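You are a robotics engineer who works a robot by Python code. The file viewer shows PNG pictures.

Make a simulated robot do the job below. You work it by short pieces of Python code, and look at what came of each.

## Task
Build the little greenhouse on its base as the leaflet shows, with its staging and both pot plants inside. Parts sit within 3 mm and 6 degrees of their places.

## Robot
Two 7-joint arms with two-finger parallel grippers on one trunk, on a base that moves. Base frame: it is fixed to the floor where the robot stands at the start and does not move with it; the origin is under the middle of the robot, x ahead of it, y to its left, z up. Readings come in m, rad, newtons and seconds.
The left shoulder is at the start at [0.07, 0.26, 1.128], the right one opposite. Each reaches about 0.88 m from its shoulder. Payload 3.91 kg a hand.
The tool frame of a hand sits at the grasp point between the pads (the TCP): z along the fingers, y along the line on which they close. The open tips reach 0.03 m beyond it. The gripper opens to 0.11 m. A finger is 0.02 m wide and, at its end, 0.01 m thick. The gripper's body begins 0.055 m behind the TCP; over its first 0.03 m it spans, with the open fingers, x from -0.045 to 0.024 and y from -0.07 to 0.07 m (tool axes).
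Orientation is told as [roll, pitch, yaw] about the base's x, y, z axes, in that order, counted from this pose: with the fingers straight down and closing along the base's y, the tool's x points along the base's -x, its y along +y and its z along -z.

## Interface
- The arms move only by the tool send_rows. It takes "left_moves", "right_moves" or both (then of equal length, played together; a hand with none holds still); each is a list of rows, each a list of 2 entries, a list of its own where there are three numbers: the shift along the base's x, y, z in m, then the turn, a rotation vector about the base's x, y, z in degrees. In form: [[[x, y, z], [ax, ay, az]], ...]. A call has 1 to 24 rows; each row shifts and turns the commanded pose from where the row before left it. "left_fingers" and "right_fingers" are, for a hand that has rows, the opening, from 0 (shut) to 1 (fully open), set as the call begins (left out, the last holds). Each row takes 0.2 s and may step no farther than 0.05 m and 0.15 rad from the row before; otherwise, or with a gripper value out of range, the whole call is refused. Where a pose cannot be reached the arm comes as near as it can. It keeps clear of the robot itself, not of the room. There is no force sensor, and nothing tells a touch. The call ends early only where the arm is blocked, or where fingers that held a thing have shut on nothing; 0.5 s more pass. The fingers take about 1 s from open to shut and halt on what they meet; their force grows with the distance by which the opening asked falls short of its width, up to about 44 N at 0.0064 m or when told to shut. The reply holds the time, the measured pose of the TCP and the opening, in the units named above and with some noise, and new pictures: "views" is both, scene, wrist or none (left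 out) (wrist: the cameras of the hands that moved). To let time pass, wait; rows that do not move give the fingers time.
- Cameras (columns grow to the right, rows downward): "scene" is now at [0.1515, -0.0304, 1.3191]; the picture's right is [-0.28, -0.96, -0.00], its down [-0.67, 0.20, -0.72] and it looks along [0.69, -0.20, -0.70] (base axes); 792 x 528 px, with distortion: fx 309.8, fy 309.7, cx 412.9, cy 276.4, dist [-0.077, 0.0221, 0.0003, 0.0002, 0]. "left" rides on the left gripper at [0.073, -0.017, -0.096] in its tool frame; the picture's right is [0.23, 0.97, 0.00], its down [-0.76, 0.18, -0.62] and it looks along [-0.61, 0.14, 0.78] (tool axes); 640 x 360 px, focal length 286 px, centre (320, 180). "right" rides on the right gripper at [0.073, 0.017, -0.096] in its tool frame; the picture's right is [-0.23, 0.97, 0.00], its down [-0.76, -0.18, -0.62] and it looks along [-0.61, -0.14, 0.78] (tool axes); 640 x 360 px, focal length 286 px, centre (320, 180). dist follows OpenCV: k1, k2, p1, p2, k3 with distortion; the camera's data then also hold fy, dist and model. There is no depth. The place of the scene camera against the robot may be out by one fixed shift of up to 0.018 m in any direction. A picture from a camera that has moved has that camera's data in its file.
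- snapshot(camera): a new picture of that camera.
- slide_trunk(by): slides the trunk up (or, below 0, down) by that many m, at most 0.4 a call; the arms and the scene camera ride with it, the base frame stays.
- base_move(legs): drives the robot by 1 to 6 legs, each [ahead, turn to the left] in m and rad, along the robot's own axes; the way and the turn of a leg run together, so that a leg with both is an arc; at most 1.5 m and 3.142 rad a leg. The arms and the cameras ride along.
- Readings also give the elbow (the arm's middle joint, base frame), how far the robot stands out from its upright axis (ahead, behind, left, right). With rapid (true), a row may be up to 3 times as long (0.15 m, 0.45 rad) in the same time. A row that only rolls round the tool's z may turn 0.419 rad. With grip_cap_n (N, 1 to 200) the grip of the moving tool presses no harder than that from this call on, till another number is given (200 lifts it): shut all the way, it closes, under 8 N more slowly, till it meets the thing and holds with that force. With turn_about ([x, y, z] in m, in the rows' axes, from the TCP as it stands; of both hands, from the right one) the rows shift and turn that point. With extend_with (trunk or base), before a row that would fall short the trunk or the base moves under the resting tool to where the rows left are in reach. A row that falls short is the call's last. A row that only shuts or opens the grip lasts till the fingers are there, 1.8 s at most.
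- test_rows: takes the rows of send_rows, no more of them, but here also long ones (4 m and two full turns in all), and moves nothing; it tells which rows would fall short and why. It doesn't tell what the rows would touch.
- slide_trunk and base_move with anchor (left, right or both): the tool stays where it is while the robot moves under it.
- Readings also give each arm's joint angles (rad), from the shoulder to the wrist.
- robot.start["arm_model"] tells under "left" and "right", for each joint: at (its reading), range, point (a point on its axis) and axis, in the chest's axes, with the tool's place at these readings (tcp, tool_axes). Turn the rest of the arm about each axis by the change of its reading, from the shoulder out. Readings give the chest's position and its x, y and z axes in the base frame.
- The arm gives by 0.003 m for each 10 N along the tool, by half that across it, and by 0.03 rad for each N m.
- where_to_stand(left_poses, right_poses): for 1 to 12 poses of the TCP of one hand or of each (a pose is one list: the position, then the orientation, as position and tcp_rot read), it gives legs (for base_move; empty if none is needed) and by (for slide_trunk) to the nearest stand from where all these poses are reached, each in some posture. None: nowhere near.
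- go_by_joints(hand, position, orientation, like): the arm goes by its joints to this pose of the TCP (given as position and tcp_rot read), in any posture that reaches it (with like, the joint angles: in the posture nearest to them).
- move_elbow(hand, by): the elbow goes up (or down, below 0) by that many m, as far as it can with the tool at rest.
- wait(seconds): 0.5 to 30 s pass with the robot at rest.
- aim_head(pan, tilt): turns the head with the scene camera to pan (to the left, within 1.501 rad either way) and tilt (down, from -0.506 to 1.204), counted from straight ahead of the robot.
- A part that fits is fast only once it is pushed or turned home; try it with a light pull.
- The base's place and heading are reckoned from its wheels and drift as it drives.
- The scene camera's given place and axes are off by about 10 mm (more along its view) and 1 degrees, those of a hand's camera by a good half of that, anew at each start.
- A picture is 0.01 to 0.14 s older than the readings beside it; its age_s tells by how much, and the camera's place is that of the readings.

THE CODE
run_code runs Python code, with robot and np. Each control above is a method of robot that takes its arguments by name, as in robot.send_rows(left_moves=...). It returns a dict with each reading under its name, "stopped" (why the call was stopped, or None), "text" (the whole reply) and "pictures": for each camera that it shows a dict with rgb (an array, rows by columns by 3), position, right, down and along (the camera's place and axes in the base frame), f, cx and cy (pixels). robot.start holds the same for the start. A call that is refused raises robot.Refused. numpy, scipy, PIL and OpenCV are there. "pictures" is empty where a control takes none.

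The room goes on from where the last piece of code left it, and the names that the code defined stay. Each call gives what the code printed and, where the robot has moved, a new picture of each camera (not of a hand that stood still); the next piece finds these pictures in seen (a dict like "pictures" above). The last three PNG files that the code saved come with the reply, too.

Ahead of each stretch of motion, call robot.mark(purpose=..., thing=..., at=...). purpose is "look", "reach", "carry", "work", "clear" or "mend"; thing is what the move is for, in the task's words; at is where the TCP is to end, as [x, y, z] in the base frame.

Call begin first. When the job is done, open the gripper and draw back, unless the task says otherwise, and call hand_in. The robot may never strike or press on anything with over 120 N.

Request:
begin()

```text
The code runs in /workdir/runs/start0.
t: 0.0
left_position: [0.6116, 0.0464, 1.1151]
left_tcp_rot: [0.0, 0.0, -0.001]
left_opening: 0.11
left_joint angles: [2.203, -0.279, -2.409, 0.728, -1.456, 1.136, 2.361]
left_elbow: [0.3718, 0.1342, 1.3217]
right_position: [0.4314, -0.465, 1.0885]
right_tcp_rot: [0.0, 0.0, 0.001]
right_opening: 0.1098
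right_joint angles: [-0.318, 2.379, 0.342, 1.894, -1.192, 0.679, 2.304]
right_elbow: [0.1853, -0.5153, 1.3861]
trunk travel left (down, up): [-0.638, 0.302]
robot x, y, heading: [-0.0016, 0.0008, -0.003]
stands out: [0.665, 0.284, 0.33, 0.597]
chest position: [-0.0001, -0.0004, 1.1282]
chest axes: [[1.0, 0.0, -0.0002], [0.0, 1.0, 0.0002], [0.0002, -0.0002, 1.0]]
head pan, tilt: [-0.288, 0.773]
at 0 s; pictures: scene, right, left
```

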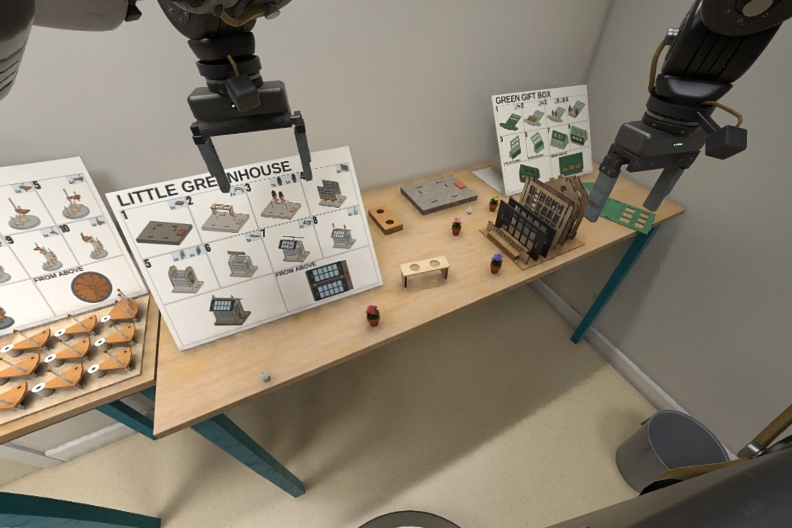

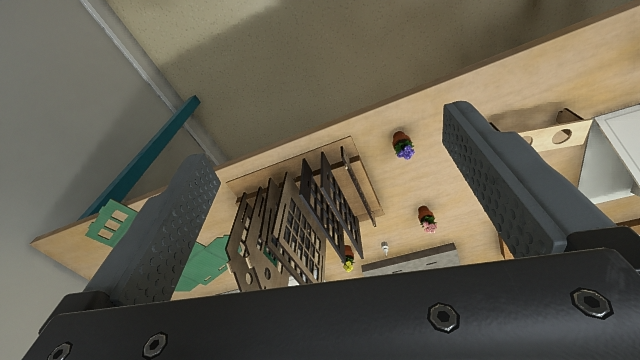

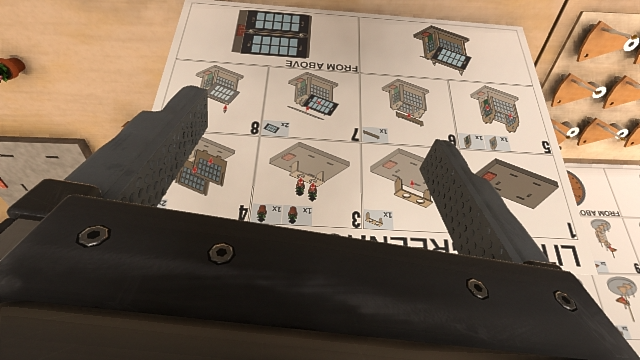

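```python
import numpy as np, cv2, os
from PIL import Image
print(robot.start.keys())
print(robot.start["arm_model"])
print([m for m in dir(robot) if not m.startswith('_')])
S0=robot.start['pictures']
for k,v in S0.items():
    print(k,{a:(b if a!='rgb' else b.shape) for a,b in v.items()})
def crop(p,box,s,name,rot=0):
    im=p['rgb'] if isinstance(p,dict) else p
    x0,y0,x1,y1=box
    c=cv2.resize(np.ascontiguousarray(im[y0:y1,x0:x1]),None,fx=s,fy=s,interpolation=cv2.INTER_CUBIC)
    if rot: c=np.rot90(c,rot)
    Image.fromarray(np.clip(c,0,255).astype(np.uint8)).save(name)
crop(S0['scene'],(100,140,400,360),4,'a.png')
crop(S0['left'],(140,0,600,280),3,'b.png',2)
crop(S0['scene'],(350,150,680,340),4,'c.png')
```

```text
dict_keys(['stopped', 'text', 't', 'left_position', 'left_tcp_rot', 'left_opening', 'left_joint angles', 'left_elbow', 'right_position', 'right_tcp_rot', 'right_opening', 'right_joint angles', 'right_elbow', 'trunk travel left (down, up)', 'robot x, y, heading', 'stands out', 'chest position', 'chest axes', 'head pan, tilt', 'pictures', 'arm_model'])
{'left': {'at': [2.20348, -0.27943, -2.40925, 0.72798, -1.45595, 1.13638, 2.36213], 'range': [[-1.15192, 2.96706], [-0.40143, 2.56563], [-2.56563, 2.56563], [0.03491, 2.51327], [-1.46608, 1.46608], [-2.00713, 2.00713], [-3.00197, 3.00197]], 'point': [[0.0698, 0.188, 0.0], [0.0698, 0.2604, 0.0], [0.1578, 0.2291, 0.0646], [0.3721, 0.1362, 0.1932], [0.5606, -0.0017, 0.2104], [0.6107, 0.0477, 0.1778], [0.6107, 0.0477, 0.1228]], 'axis': [[0.0, -1.0, 0.0002], [-0.5914, 0.0002, 0.8064], [-0.7751, 0.2757, -0.5685], [0.5608, 0.7147, -0.418], [-0.2985, -0.2964, -0.9072], [-0.7029, 0.7113, -0.0011], [-0.0009, 0.0007, 1.0]], 'slides': [False, False, False, False, False, False, False], 'tcp': [0.6108, 0.0476, -0.0122],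 'tool_axes': [[-1.0, 0.0, -0.0009], [0.0, 1.0, -0.0007], [0.0009, -0.0007, -1.0]]}, 'right': {'at': [-0.3173, 2.37906, 0.34191, 1.89298, -1.19223, 0.67911, 2.30401], 'range': [[-1.15192, 2.96706], [-0.40143, 2.56563], [-2.56563, 2.56563], [0.03491, 2.51327], [-1.46608, 1.46608], [-2.00713, 2.00713], [-3.00197, 3.00197]], 'point': [[0.0698, -0.1875, 0.0001], [0.0698, -0.2599, 0.0001], [0.0954, -0.3383, 0.0782], [0.1851, -0.5137, 0.2579], [0.3976, -0.4275, 0.2107], [0.4302, -0.4637, 0.1504], [0.4302, -0.4637, 0.0954]], 'axis': [[0.0, -1.0, 0.0002], [-0.9502, 0.0001, 0.3118], [0.2255, -0.6906, 0.6872], [-0.1157, 0.6814, 0.7227], [0.5202, -0.5782, 0.6285], [0.7435, 0.6688, -0.0001], [0.0003, -0.0005, -1.0]], 'slides': [False, False, False, False, False, False, False], 'tcp': [0.4302, -0.4638, -0.0396], 'tool_axes': [[-1.0, 0.0008, -0.0003], [0.0008, 1.0, -0.0005], [0.0003, -0.0005, -1.0]]}}
['Refused', 'start']
scene {'position': array([ 0.1515, -0.0304,  1.3191]), 'right': array([-2.844e-01, -9.587e-01, -2.000e-04]), 'down': array([-0.6694,  0.1987, -0.7158]), 'along': array([ 0.6863, -0.2035, -0.6983]), 'f': 309.8, 'cx': 412.9, 'cy': 276.4, 'fy': 309.7, 'dist': array([-0.077 ,  0.0221,  0.0003,  0.0002,  0.    ]), 'model': 'radial', 'age_s': 0.028, 'rgb': (528, 792, 3)}
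right {'position': array([ 0.3568, -0.4471,  1.1831]), 'right': array([0.2279, 0.9737, 0.0019]), 'down': array([ 0.7617, -0.1794,  0.6227]), 'along': array([ 0.6065, -0.1404, -0.7825]), 'f': 286.1, 'cx': 320.0, 'cy': 180.0, 'age_s': 0.023, 'rgb': (360, 640, 3)}
left {'position': array([0.5379, 0.0293, 1.213 ]), 'right': array([-0.2269,  0.9739, -0.0015]), 'down': array([0.7613, 0.1783, 0.6234]), 'along': array([ 0.6074,  0.1404, -0.7819]), 'f': 286.1, 'cx': 320.0, 'cy': 180.0, 'age_s': 0.034, 'rgb': (360, 640, 3)}
at 0 s; pictures: a.png, b.png, c.png
```

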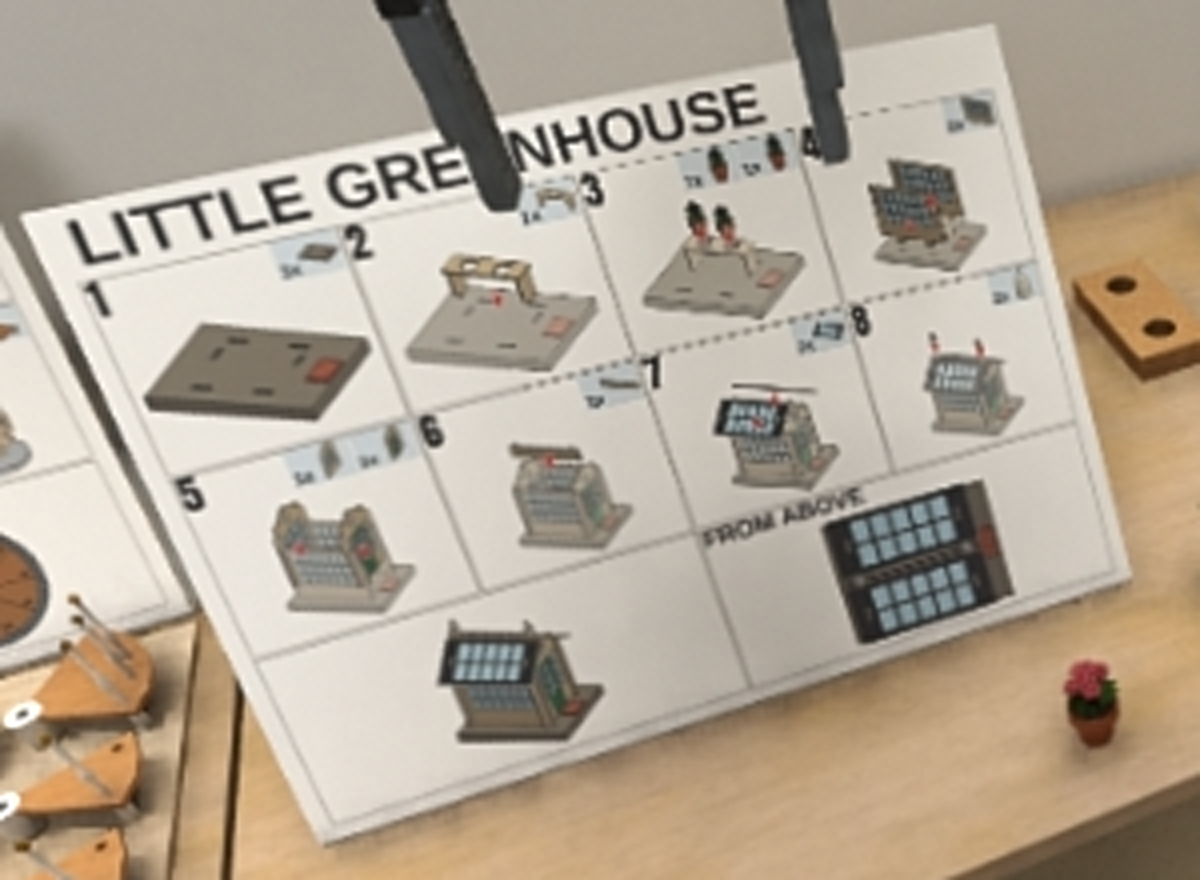

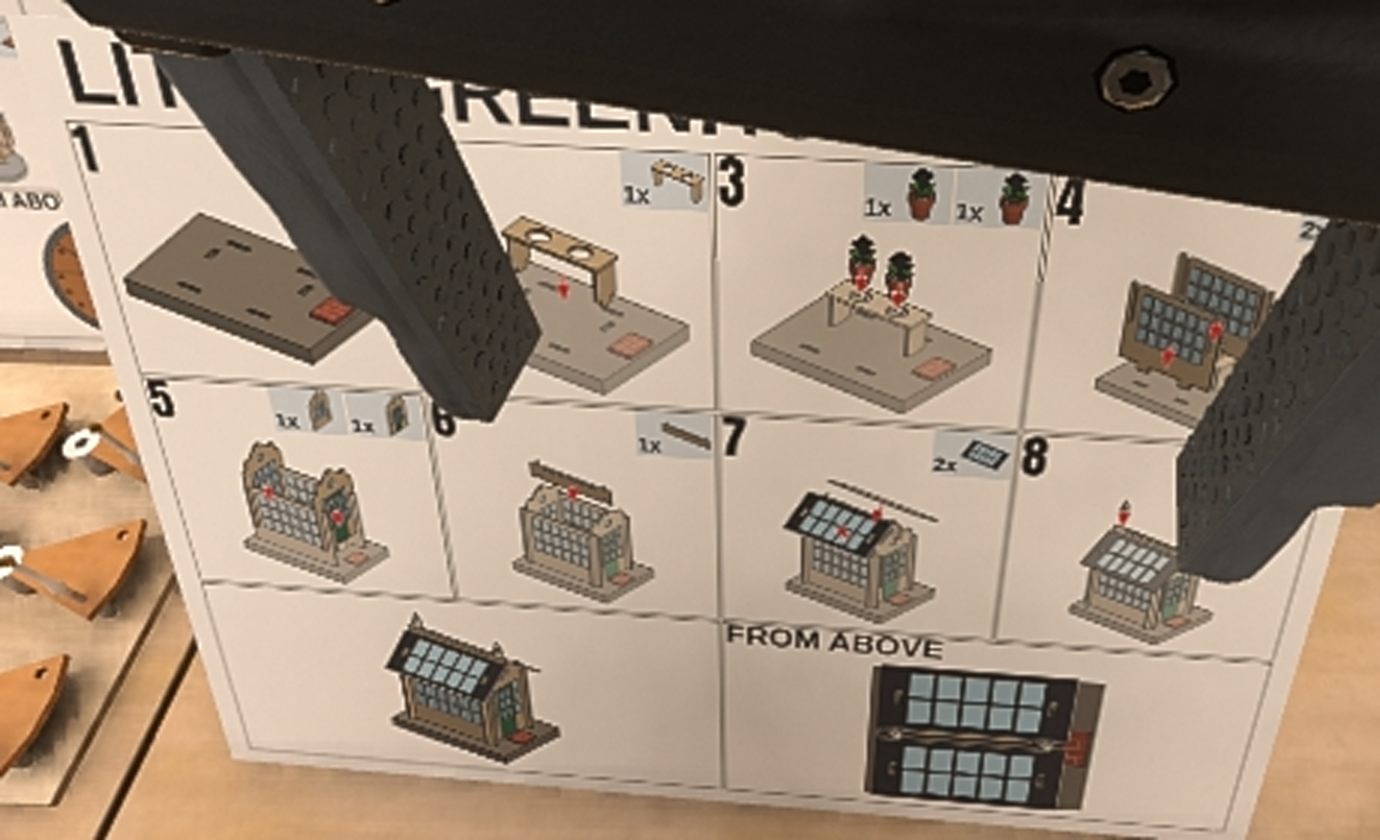

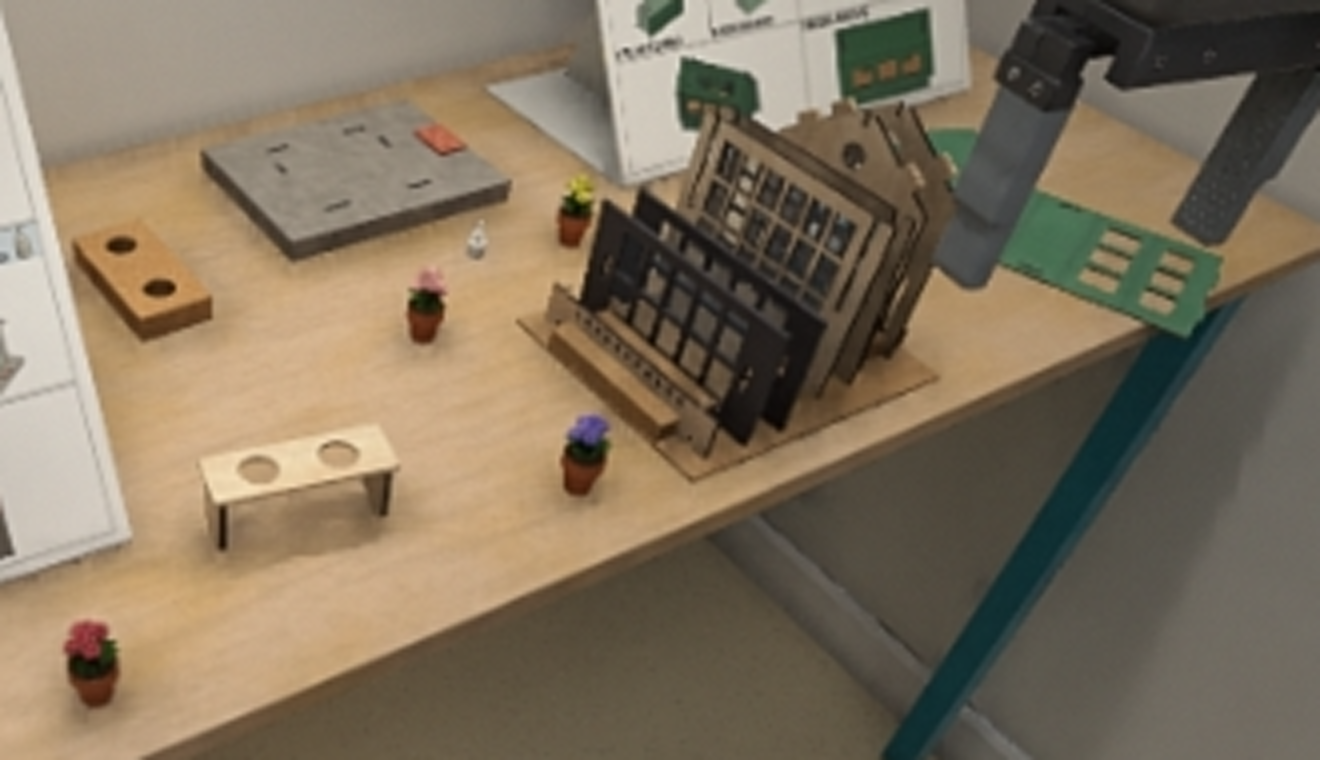

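```python
def snap(cam,n=1):
    ims=[]
    for i in range(n):
        r=robot.snapshot(camera=cam)
        p=r['pictures'][cam]
        ims.append(p['rgb'].astype(np.float32))
    p=dict(p); p['rgb']=np.mean(ims,0); p['r']={k:v for k,v in r.items() if k not in('pictures','text')}
    return p
import time
t=time.time()
L0=snap('left',6); R0=snap('right',6); C0=snap('scene',6)
print(time.time()-t, C0['r'])
crop(L0,(240,140,360,235),10,'a.png',2)
crop(R0,(200,110,480,300),5,'b.png',2)
crop(C0,(240,165,320,235),12,'c.png')
```

```text
8.393914222717285 {'stopped': None, 'taken': ''}
at 0 s; pictures: a.png, b.png, c.png
```

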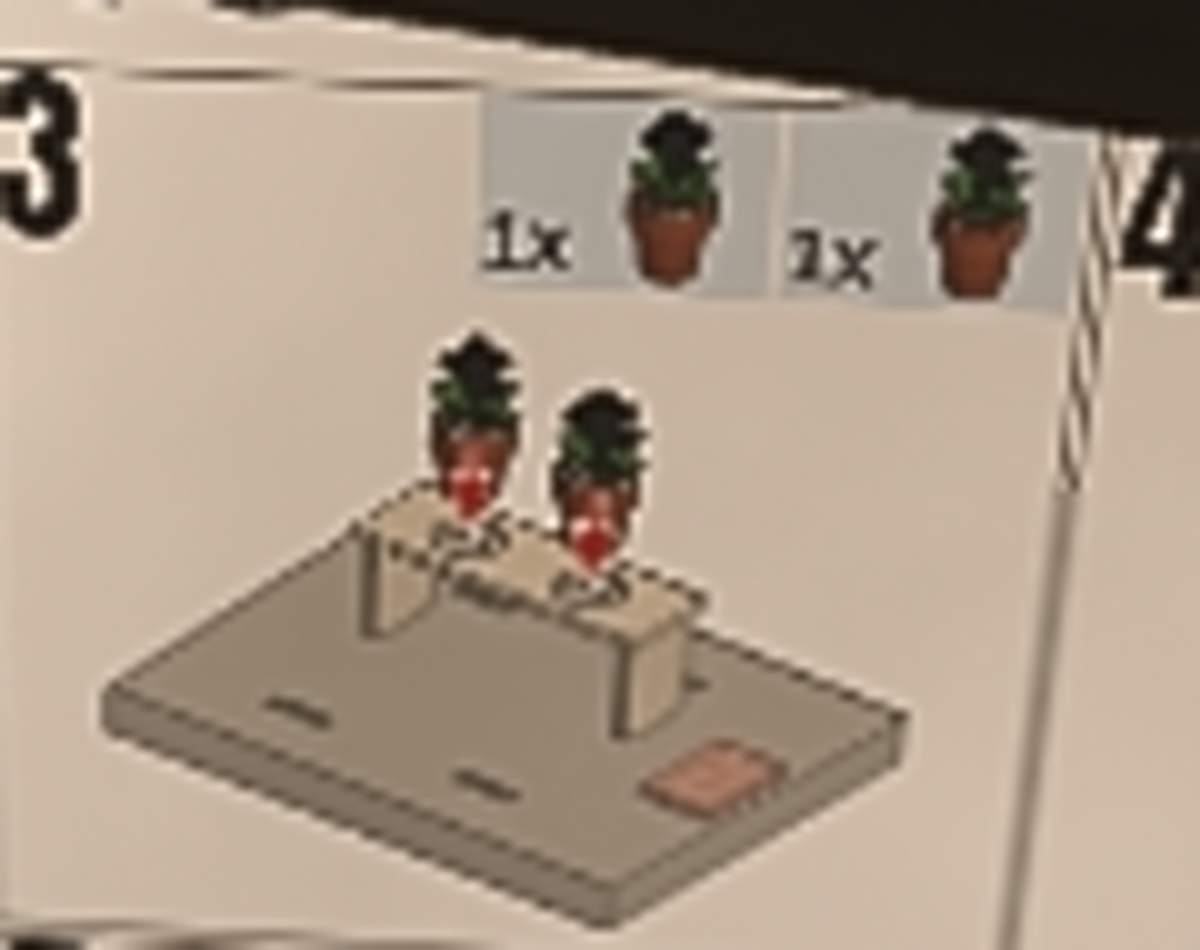

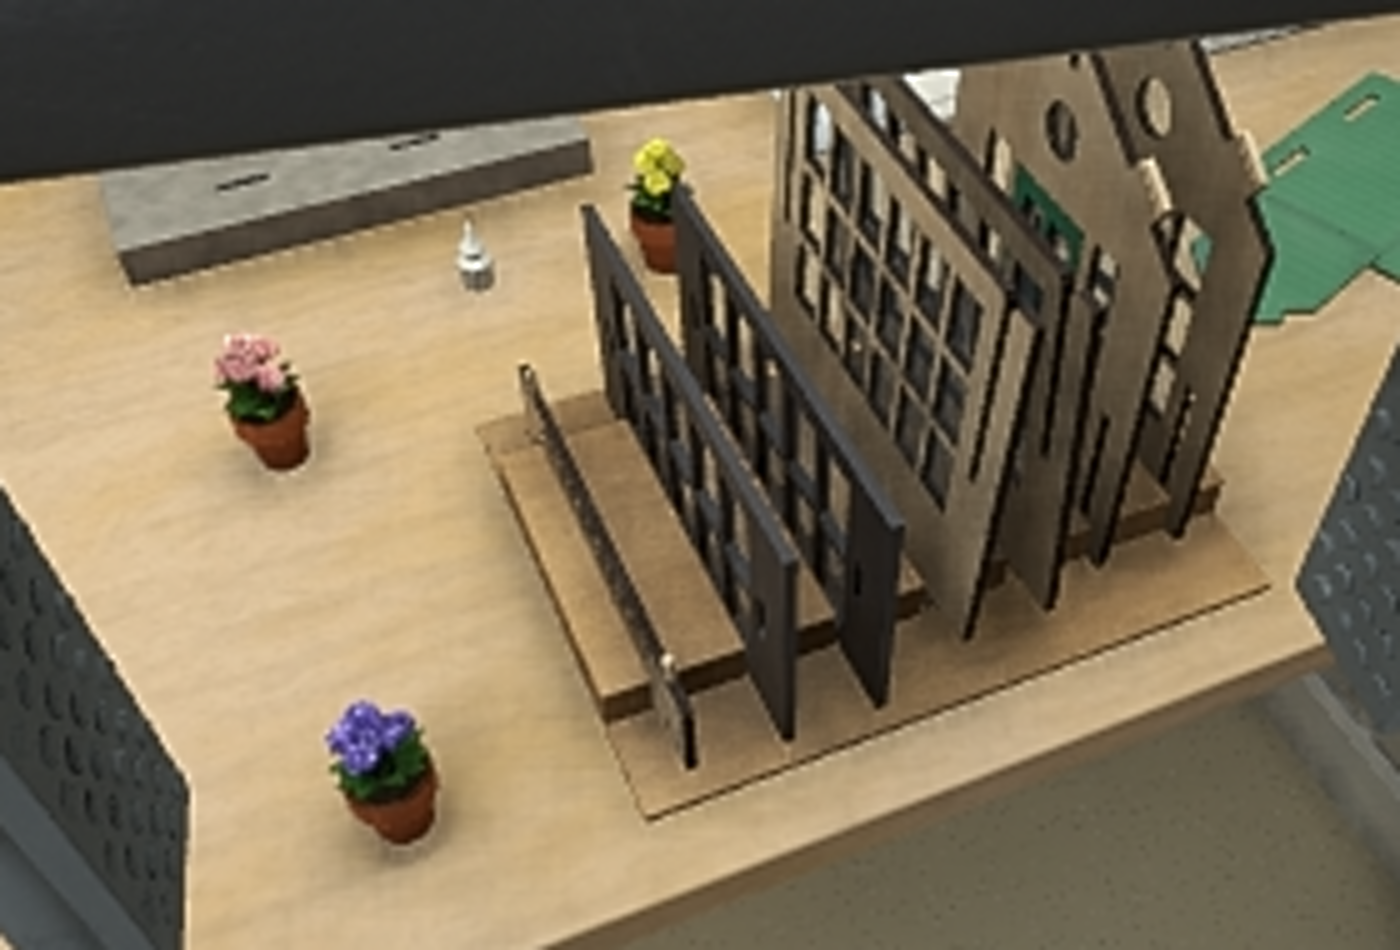

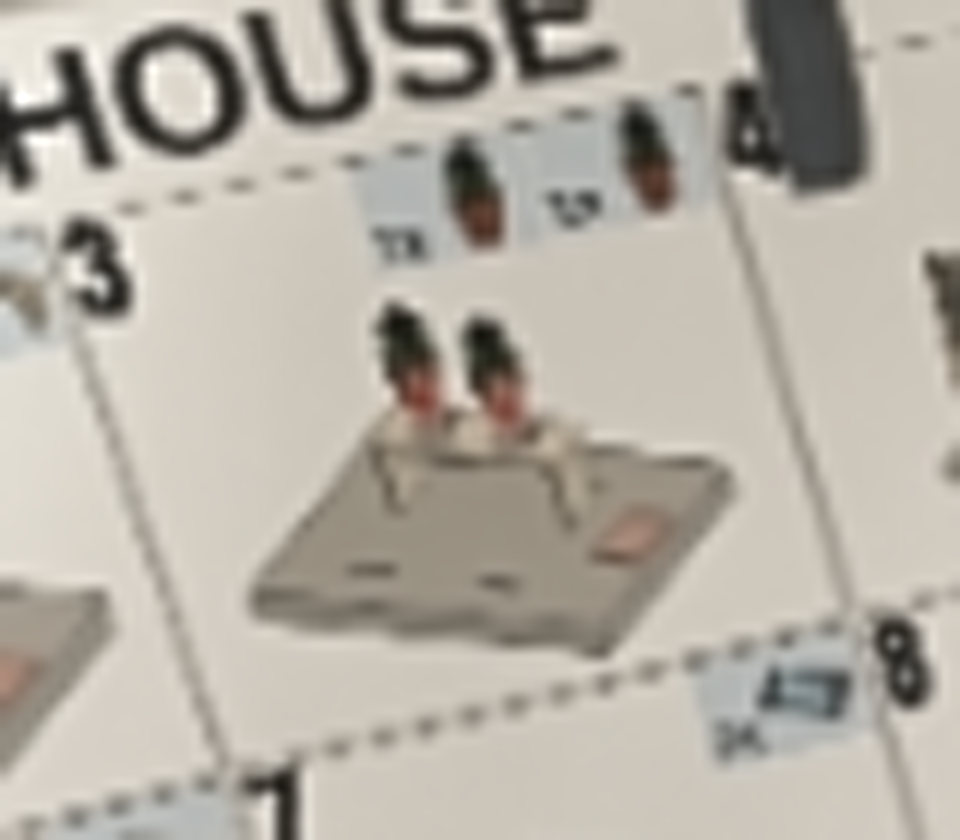

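```python
crop(L0,(355,70,550,140),7,'a.png',2)
crop(L0,(170,55,365,140),7,'b.png',2)
crop(L0,(215,0,490,80),5,'c.png',2)
```

```text
at 0 s; pictures: a.png, b.png, c.png
```

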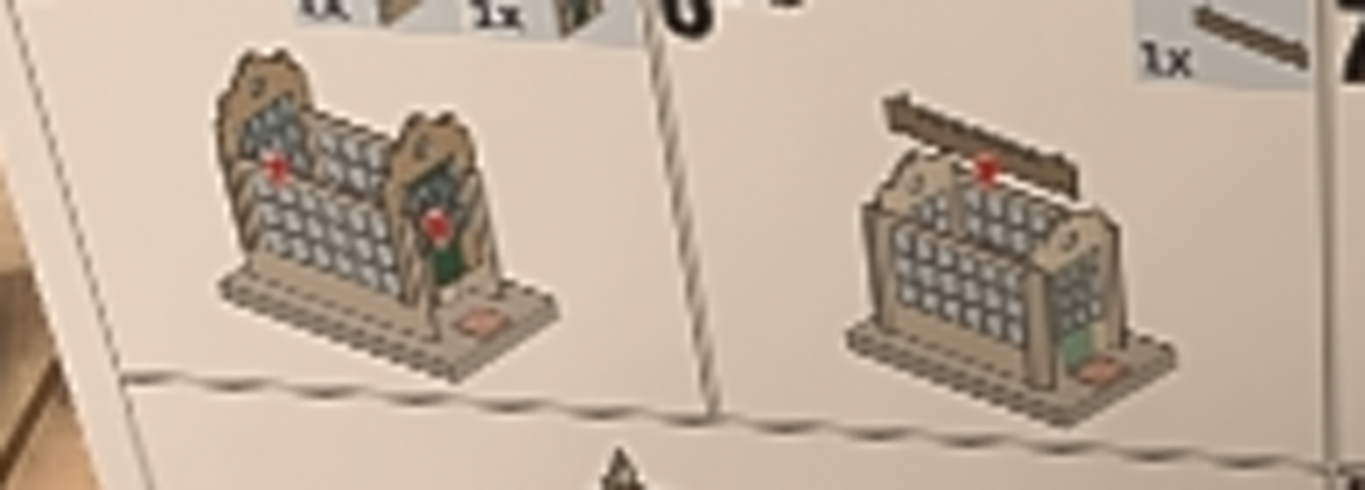

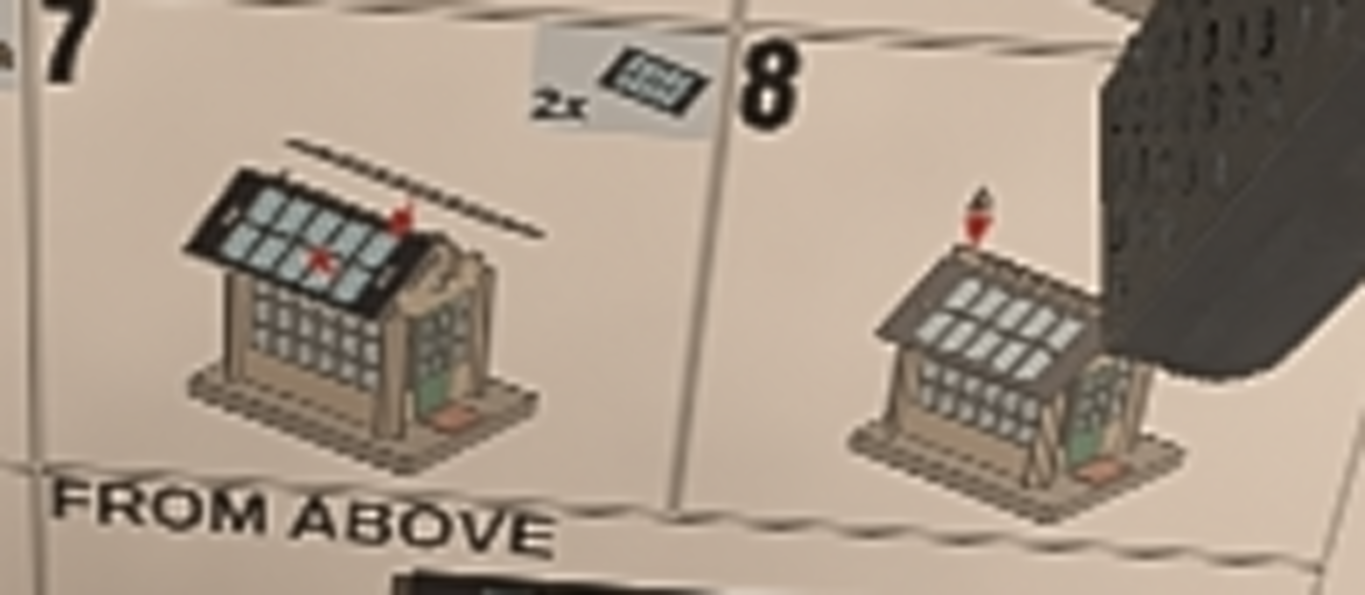

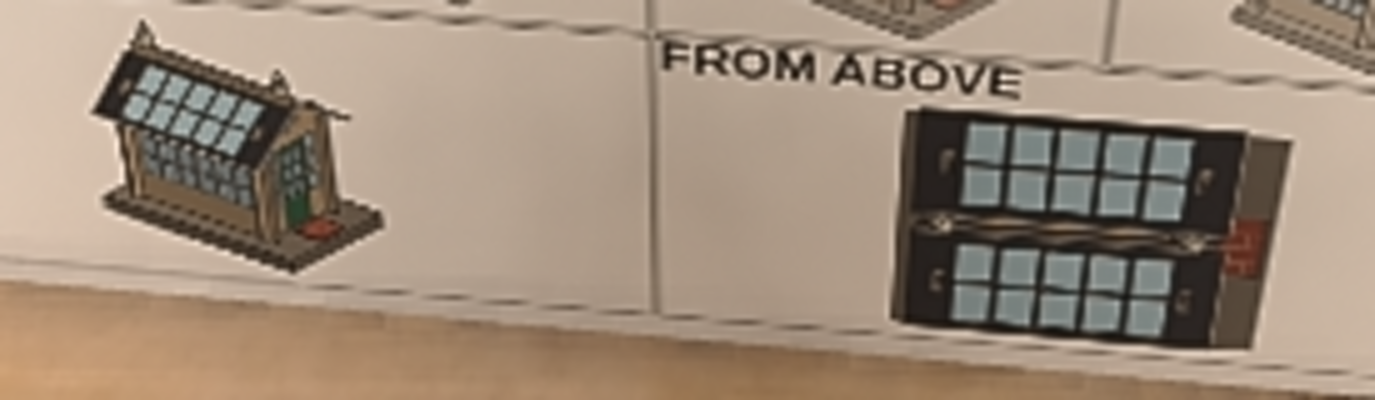

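```python
from scipy.spatial.transform import Rotation as Rot
from scipy.optimize import least_squares
np.set_printoptions(precision=4,suppress=True,linewidth=150)
def camR(p):
    M=np.array([p['right'],p['down'],p['along']],float).T
    u,s,vt=np.linalg.svd(M); return u@vt
def Kmat(p): return np.array([[p['f'],0,p['cx']],[0,p.get('fy',p['f']),p['cy']],[0,0,1.]])
def dist(p): return np.array(p.get('dist',np.zeros(5)),float)
def proj(p,X):
    X=np.atleast_2d(np.array(X,float)); Y=(X-np.array(p['position']))@camR(p)
    x=Y[:,0]/Y[:,2]; y=Y[:,1]/Y[:,2]; k1,k2,p1,p2,k3=dist(p); r2=x*x+y*y
    d=1+k1*r2+k2*r2*r2
    xd=x*d+2*p1*x*y+p2*(r2+2*x*x); yd=y*d+p1*(r2+2*y*y)+2*p2*x*y
    return np.stack([p['f']*xd+p['cx'],p.get('fy',p['f'])*yd+p['cy']],1)
def ray(p,uv):
    n=cv2.undistortPoints(np.array(uv,float).reshape(-1,1,2),Kmat(p),dist(p)).reshape(-1,2)
    d=np.c_[n,np.ones(len(n))]@camR(p).T
    return d/np.linalg.norm(d,axis=1,keepdims=True)
def onz(p,uv,z):
    d=ray(p,uv); o=np.array(p['position']); return (o+d*((z-o[2])/d[:,2])[:,None]).squeeze()
def onplane(p,uv,P,n):
    d=ray(p,uv); o=np.array(p['position']); n=np.array(n,float); return (o+d*(((np.array(P)-o)@n)/(d@n))[:,None]).squeeze()
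def tri(*obs):
    A=np.zeros((3,3)); b=np.zeros(3)
    for p,uv in obs:
        d=ray(p,uv)[0]; M=np.eye(3)-np.outer(d,d); A+=M; b+=M@np.array(p['position'])
    X=np.linalg.solve(A,b)
    return X,[np.round(proj(p,X)[0]-uv,1) for p,uv in obs]
def view(p,box,s,name,step=None,pts=None,lines=None,gain=1.0,gamma=1.0):
    im=p['rgb'] if isinstance(p,dict) else p
    H,W=im.shape[:2]
    x0,y0,x1,y1=[int(v) for v in box]; x0=max(x0,0);y0=max(y0,0);x1=min(x1,W);y1=min(y1,H)
    c=cv2.resize(np.ascontiguousarray(im[y0:y1,x0:x1]).astype(np.float32),None,fx=s,fy=s,interpolation=cv2.INTER_CUBIC)
    c=np.ascontiguousarray((255*np.clip(c*gain/255,0,1)**gamma).astype(np.uint8))
    T=lambda u,v:(int(round((u-x0+0.5)*s-0.5)),int(round((v-y0+0.5)*s-0.5)))
    if step is None: step=10 if s>=5 else (20 if s>=2.5 else 50)
    for u in range((x0//step+1)*step,x1,step):
        a=T(u,0)[0]; cv2.line(c,(a,0),(a,10),(255,255,0),1); cv2.line(c,(a,c.shape[0]-10),(a,c.shape[0]),(255,255,0),1); cv2.putText(c,str(u),(a-12,22),0,0.42,(255,255,0),1)
        for v in range((y0//step+1)*step,y1,step): cv2.circle(c,T(u,v),1,(0,255,255),-1)
    for v in range((y0//step+1)*step,y1,step):
        a=T(0,v)[1]; cv2.line(c,(0,a),(10,a),(255,255,0),1); cv2.putText(c,str(v),(12,a+4),0,0.42,(255,255,0),1)
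    if lines is not None:
        for l in lines:
            col=(255,0,255)
            if isinstance(l,tuple): l,col=l
            for a,b in zip(l[:-1],l[1:]):
                if np.abs(np.r_[a,b]).max()<5000: cv2.line(c,T(*a),T(*b),col,1,cv2.LINE_AA)
    if pts is not None:
        for u,v in pts: cv2.drawMarker(c,T(u,v),(255,0,0),cv2.MARKER_CROSS,9,1)
    if name: Image.fromarray(c).save(name)
    return c
view(C0,(355,165,595,335),6,'a.png')
view(R0,(210,115,470,300),5,'b.png')
```

```text
at 0 s; pictures: a.png, b.png
```

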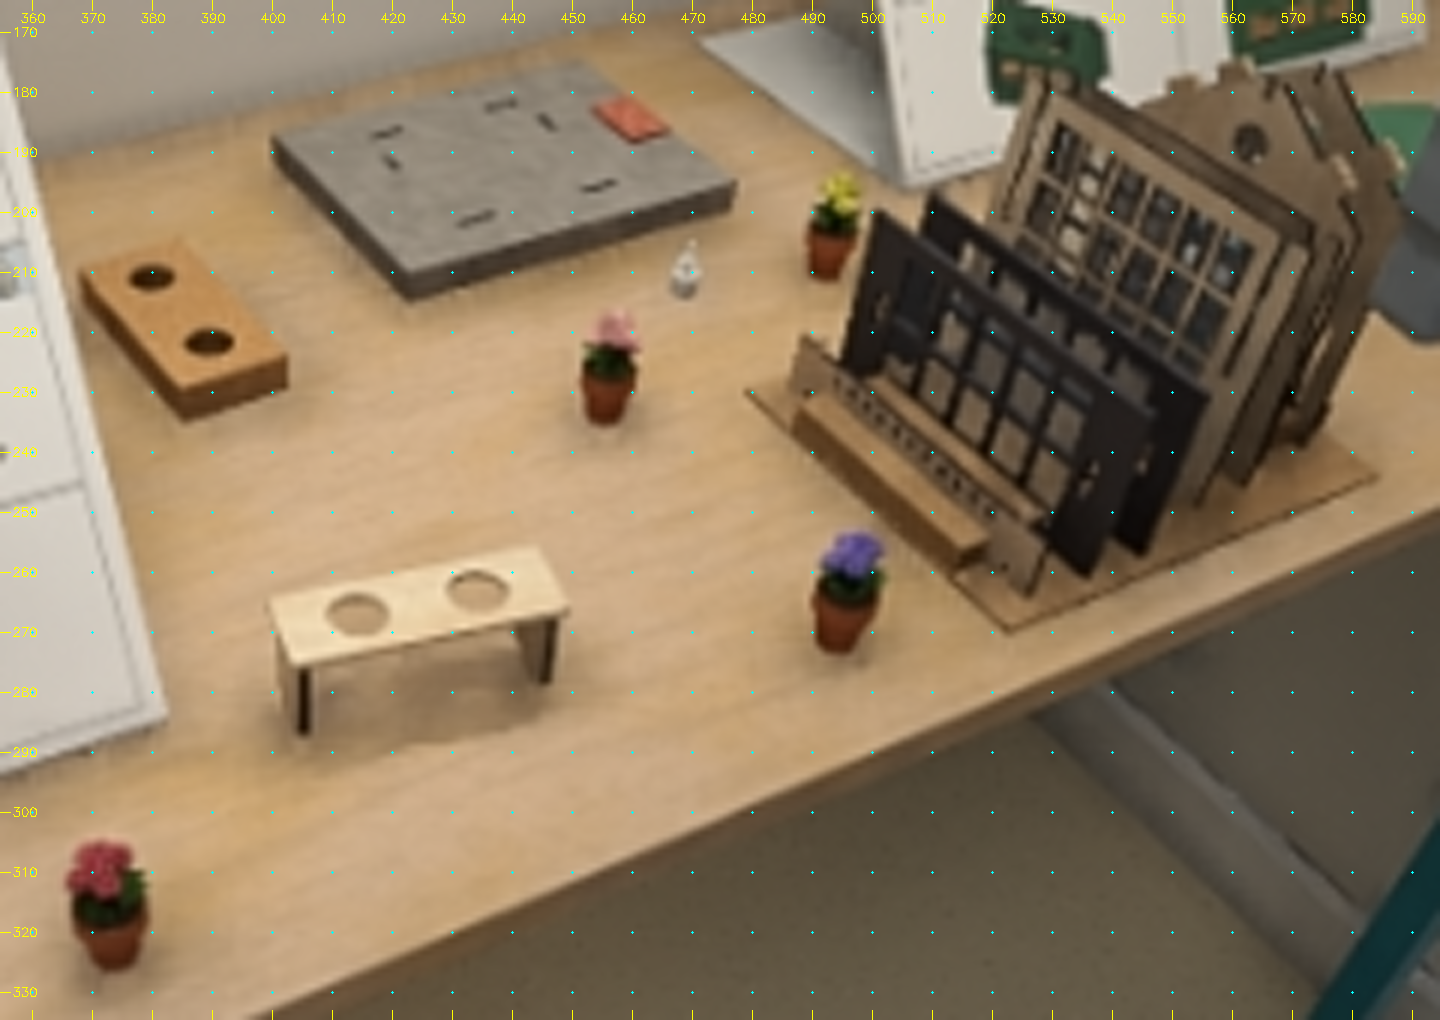

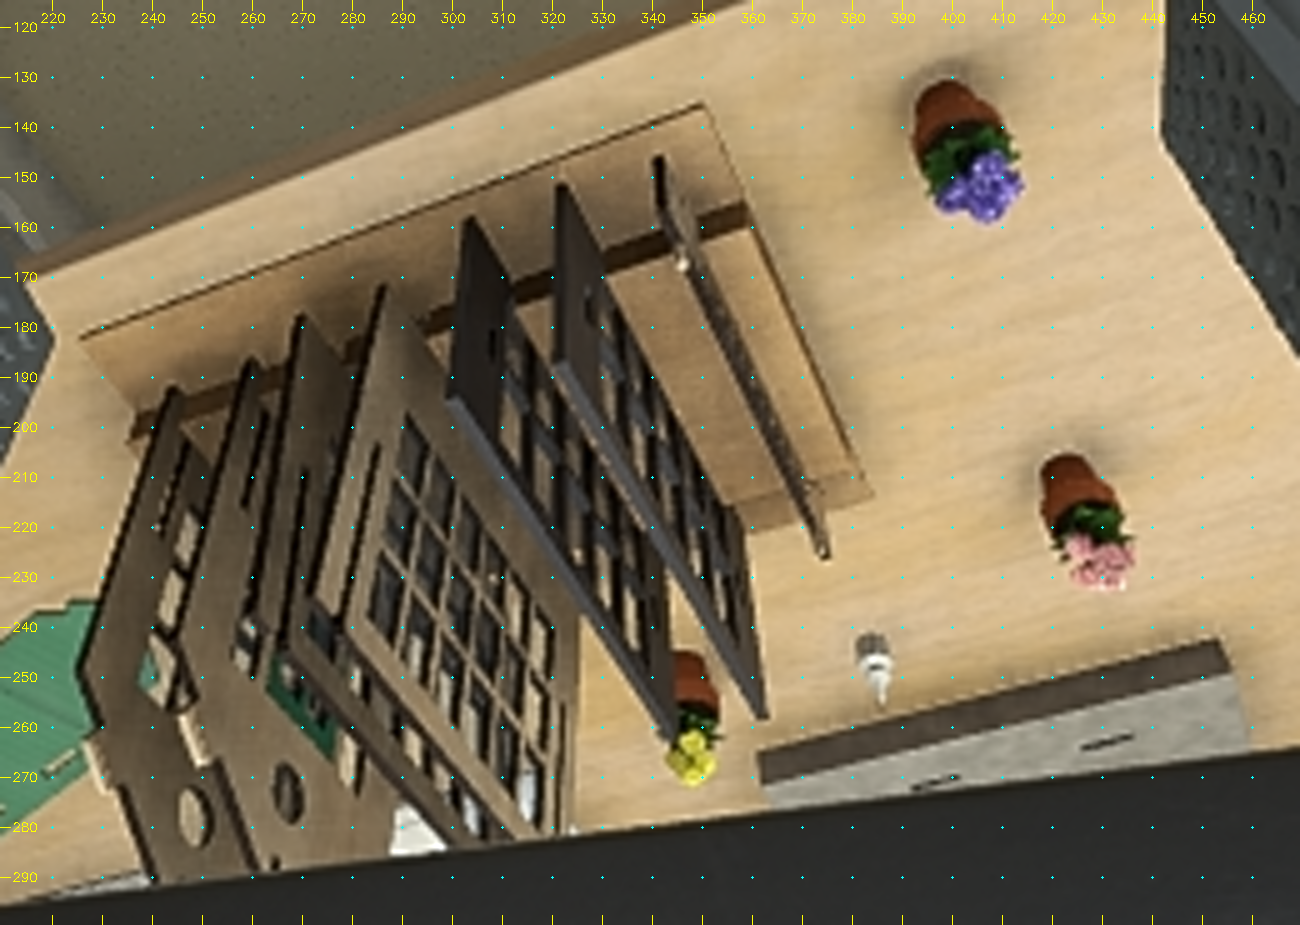

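```python
pairs={'rack_nl':((522.5,269.7),(350.2,135.5)),'rack_nr':((584,244),(225.5,182)),'rack_fl':((478.6,229.5),(384.3,213.5)),
'base_nl_bot':((423,214.8),(453.3,242)),'base_nr_bot':((476.7,199.3),(361,264.8)),'base_nl_top':((423,210.2),(456,248.7)),
'slot1':((434,201),(431,263)),'slot2':((454.2,195.5),(396.7,271.2)),
'roof1_top_far':((500.5,199.3),(362.3,258)),'roof1_top_near':((547,234),(321.5,188)),'roof2_top_far':((510,196.5),(345,262)),'roof2_top_near':((555.5,230.5),(300,194.5)),
'finial_tip':((470,204.5),(386,255.8)),'purple':((496.6,256.8),(406,152.5)),'pink':((457,219.8),(429.5,227)),'yellow':((494.7,197),(348,266))}
for k,(a,b) in pairs.items(): print(k,*tri((C0,a),(R0,b)))
```

```text
rack_nl [ 0.5928 -0.4478  0.8   ] [array([2.8, 3.9]), array([3.6, 6.6])]
rack_nr [ 0.6398 -0.6767  0.7939] [array([3.5, 3.6]), array([4.6, 6.1])]
rack_fl [ 0.7781 -0.4137  0.7978] [array([1.2, 3.6]), array([1.9, 5.4])]
base_nl_bot [ 0.8879 -0.2822  0.8033] [array([0.7, 3.1]), array([1.5, 4.4])]
base_nr_bot [ 0.9394 -0.4825  0.793 ] [array([0.6, 3.1]), array([1. , 4.5])]
base_nl_top [ 0.8901 -0.2823  0.8183] [array([0.6, 3. ]), array([1.4, 4.3])]
slot1 [ 0.9324 -0.3313  0.8164] [array([0.5, 3. ]), array([1.2, 4.4])]
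slot2 [ 0.9507 -0.4058  0.8136] [array([0.5, 3. ]), array([1. , 4.3])]
roof1_top_far [ 0.7893 -0.4694  0.8814] [array([0.6, 3.2]), array([1.2, 5. ])]
roof1_top_near [ 0.6142 -0.5009  0.8839] [array([1.8, 3.4]), array([2.6, 6. ])]
roof2_top_far [ 0.7935 -0.501   0.8823] [array([0.6, 3.3]), array([1.2, 5.3])]
roof2_top_near [ 0.6242 -0.5343  0.8794] [array([2.1, 3.7]), array([2.9, 6.5])]
finial_tip [ 0.8737 -0.4248  0.8232] [array([0.6, 2.9]), array([1.1, 4.3])]
purple [ 0.6116 -0.3752  0.8441] [array([2., 4.]), array([3. , 6.6])]
pink [ 0.7806 -0.3427  0.8435] [array([0.9, 3.4]), array([1.7, 5.1])]
yellow [ 0.875  -0.5058  0.8347] [array([0.5, 3. ]), array([1. , 4.5])]
at 0 s; pictures: none, as the robot has not moved
```

```python
a=view(L0,(250,175,325,230),16,None,gain=2.5,gamma=0.7,step=1000)
Image.fromarray(np.rot90(a,2)).save('a.png')
view(C0,(150,260,450,440),4.5,'b.png')
view(C0,(300,150,365,215),14,'c.png')
for n,uv in dict(fin2=(265.5,380),red=(373.5,324),stagL=(405,287),stagR=(445.5,278.5),tabL=(154,438),tabR=(686,210),leafL=(181,350),leafR=(382,284),holder=(386,234),back=(365,193),back2=(490,162)).items(): print(n,onz(C0,uv,0.80))
print(tri((C0,(382,284)),(L0,(186,0))), tri((C0,(181,350)),(L0,(522,27))))
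print(tri((C0,(279.4,181)),(L0,(293,215))))
```

```text
fin2 [0.4791 0.1524 0.8   ]
red [ 0.5491 -0.0628  0.8   ]
stagL [ 0.6331 -0.1541  0.8   ]
stagR [ 0.6327 -0.2542  0.8   ]
tabL [0.421  0.3287 0.8   ]
tabR [ 0.7065 -1.1332  0.8   ]
leafL [0.5918 0.3223 0.8   ]
leafR [ 0.6578 -0.105   0.8   ]
holder [ 0.8461 -0.1578  0.8   ]
back [ 1.0911 -0.1417  0.8   ]
back2 [ 1.1967 -0.6586  0.8   ]
(array([ 0.6094, -0.1   ,  0.8512]), [array([ 0.9, -0.7]), array([ 2.5, -0.2])]) (array([0.5511, 0.2823, 0.8434]), [array([5.6, 0.4]), array([7.9, 2.2])])
(array([0.6758, 0.0462, 1.0772]), [array([ 2. , -0.7]), array([ 5.2, -0.3])])
at 0 s; pictures: a.png, b.png, c.png
```

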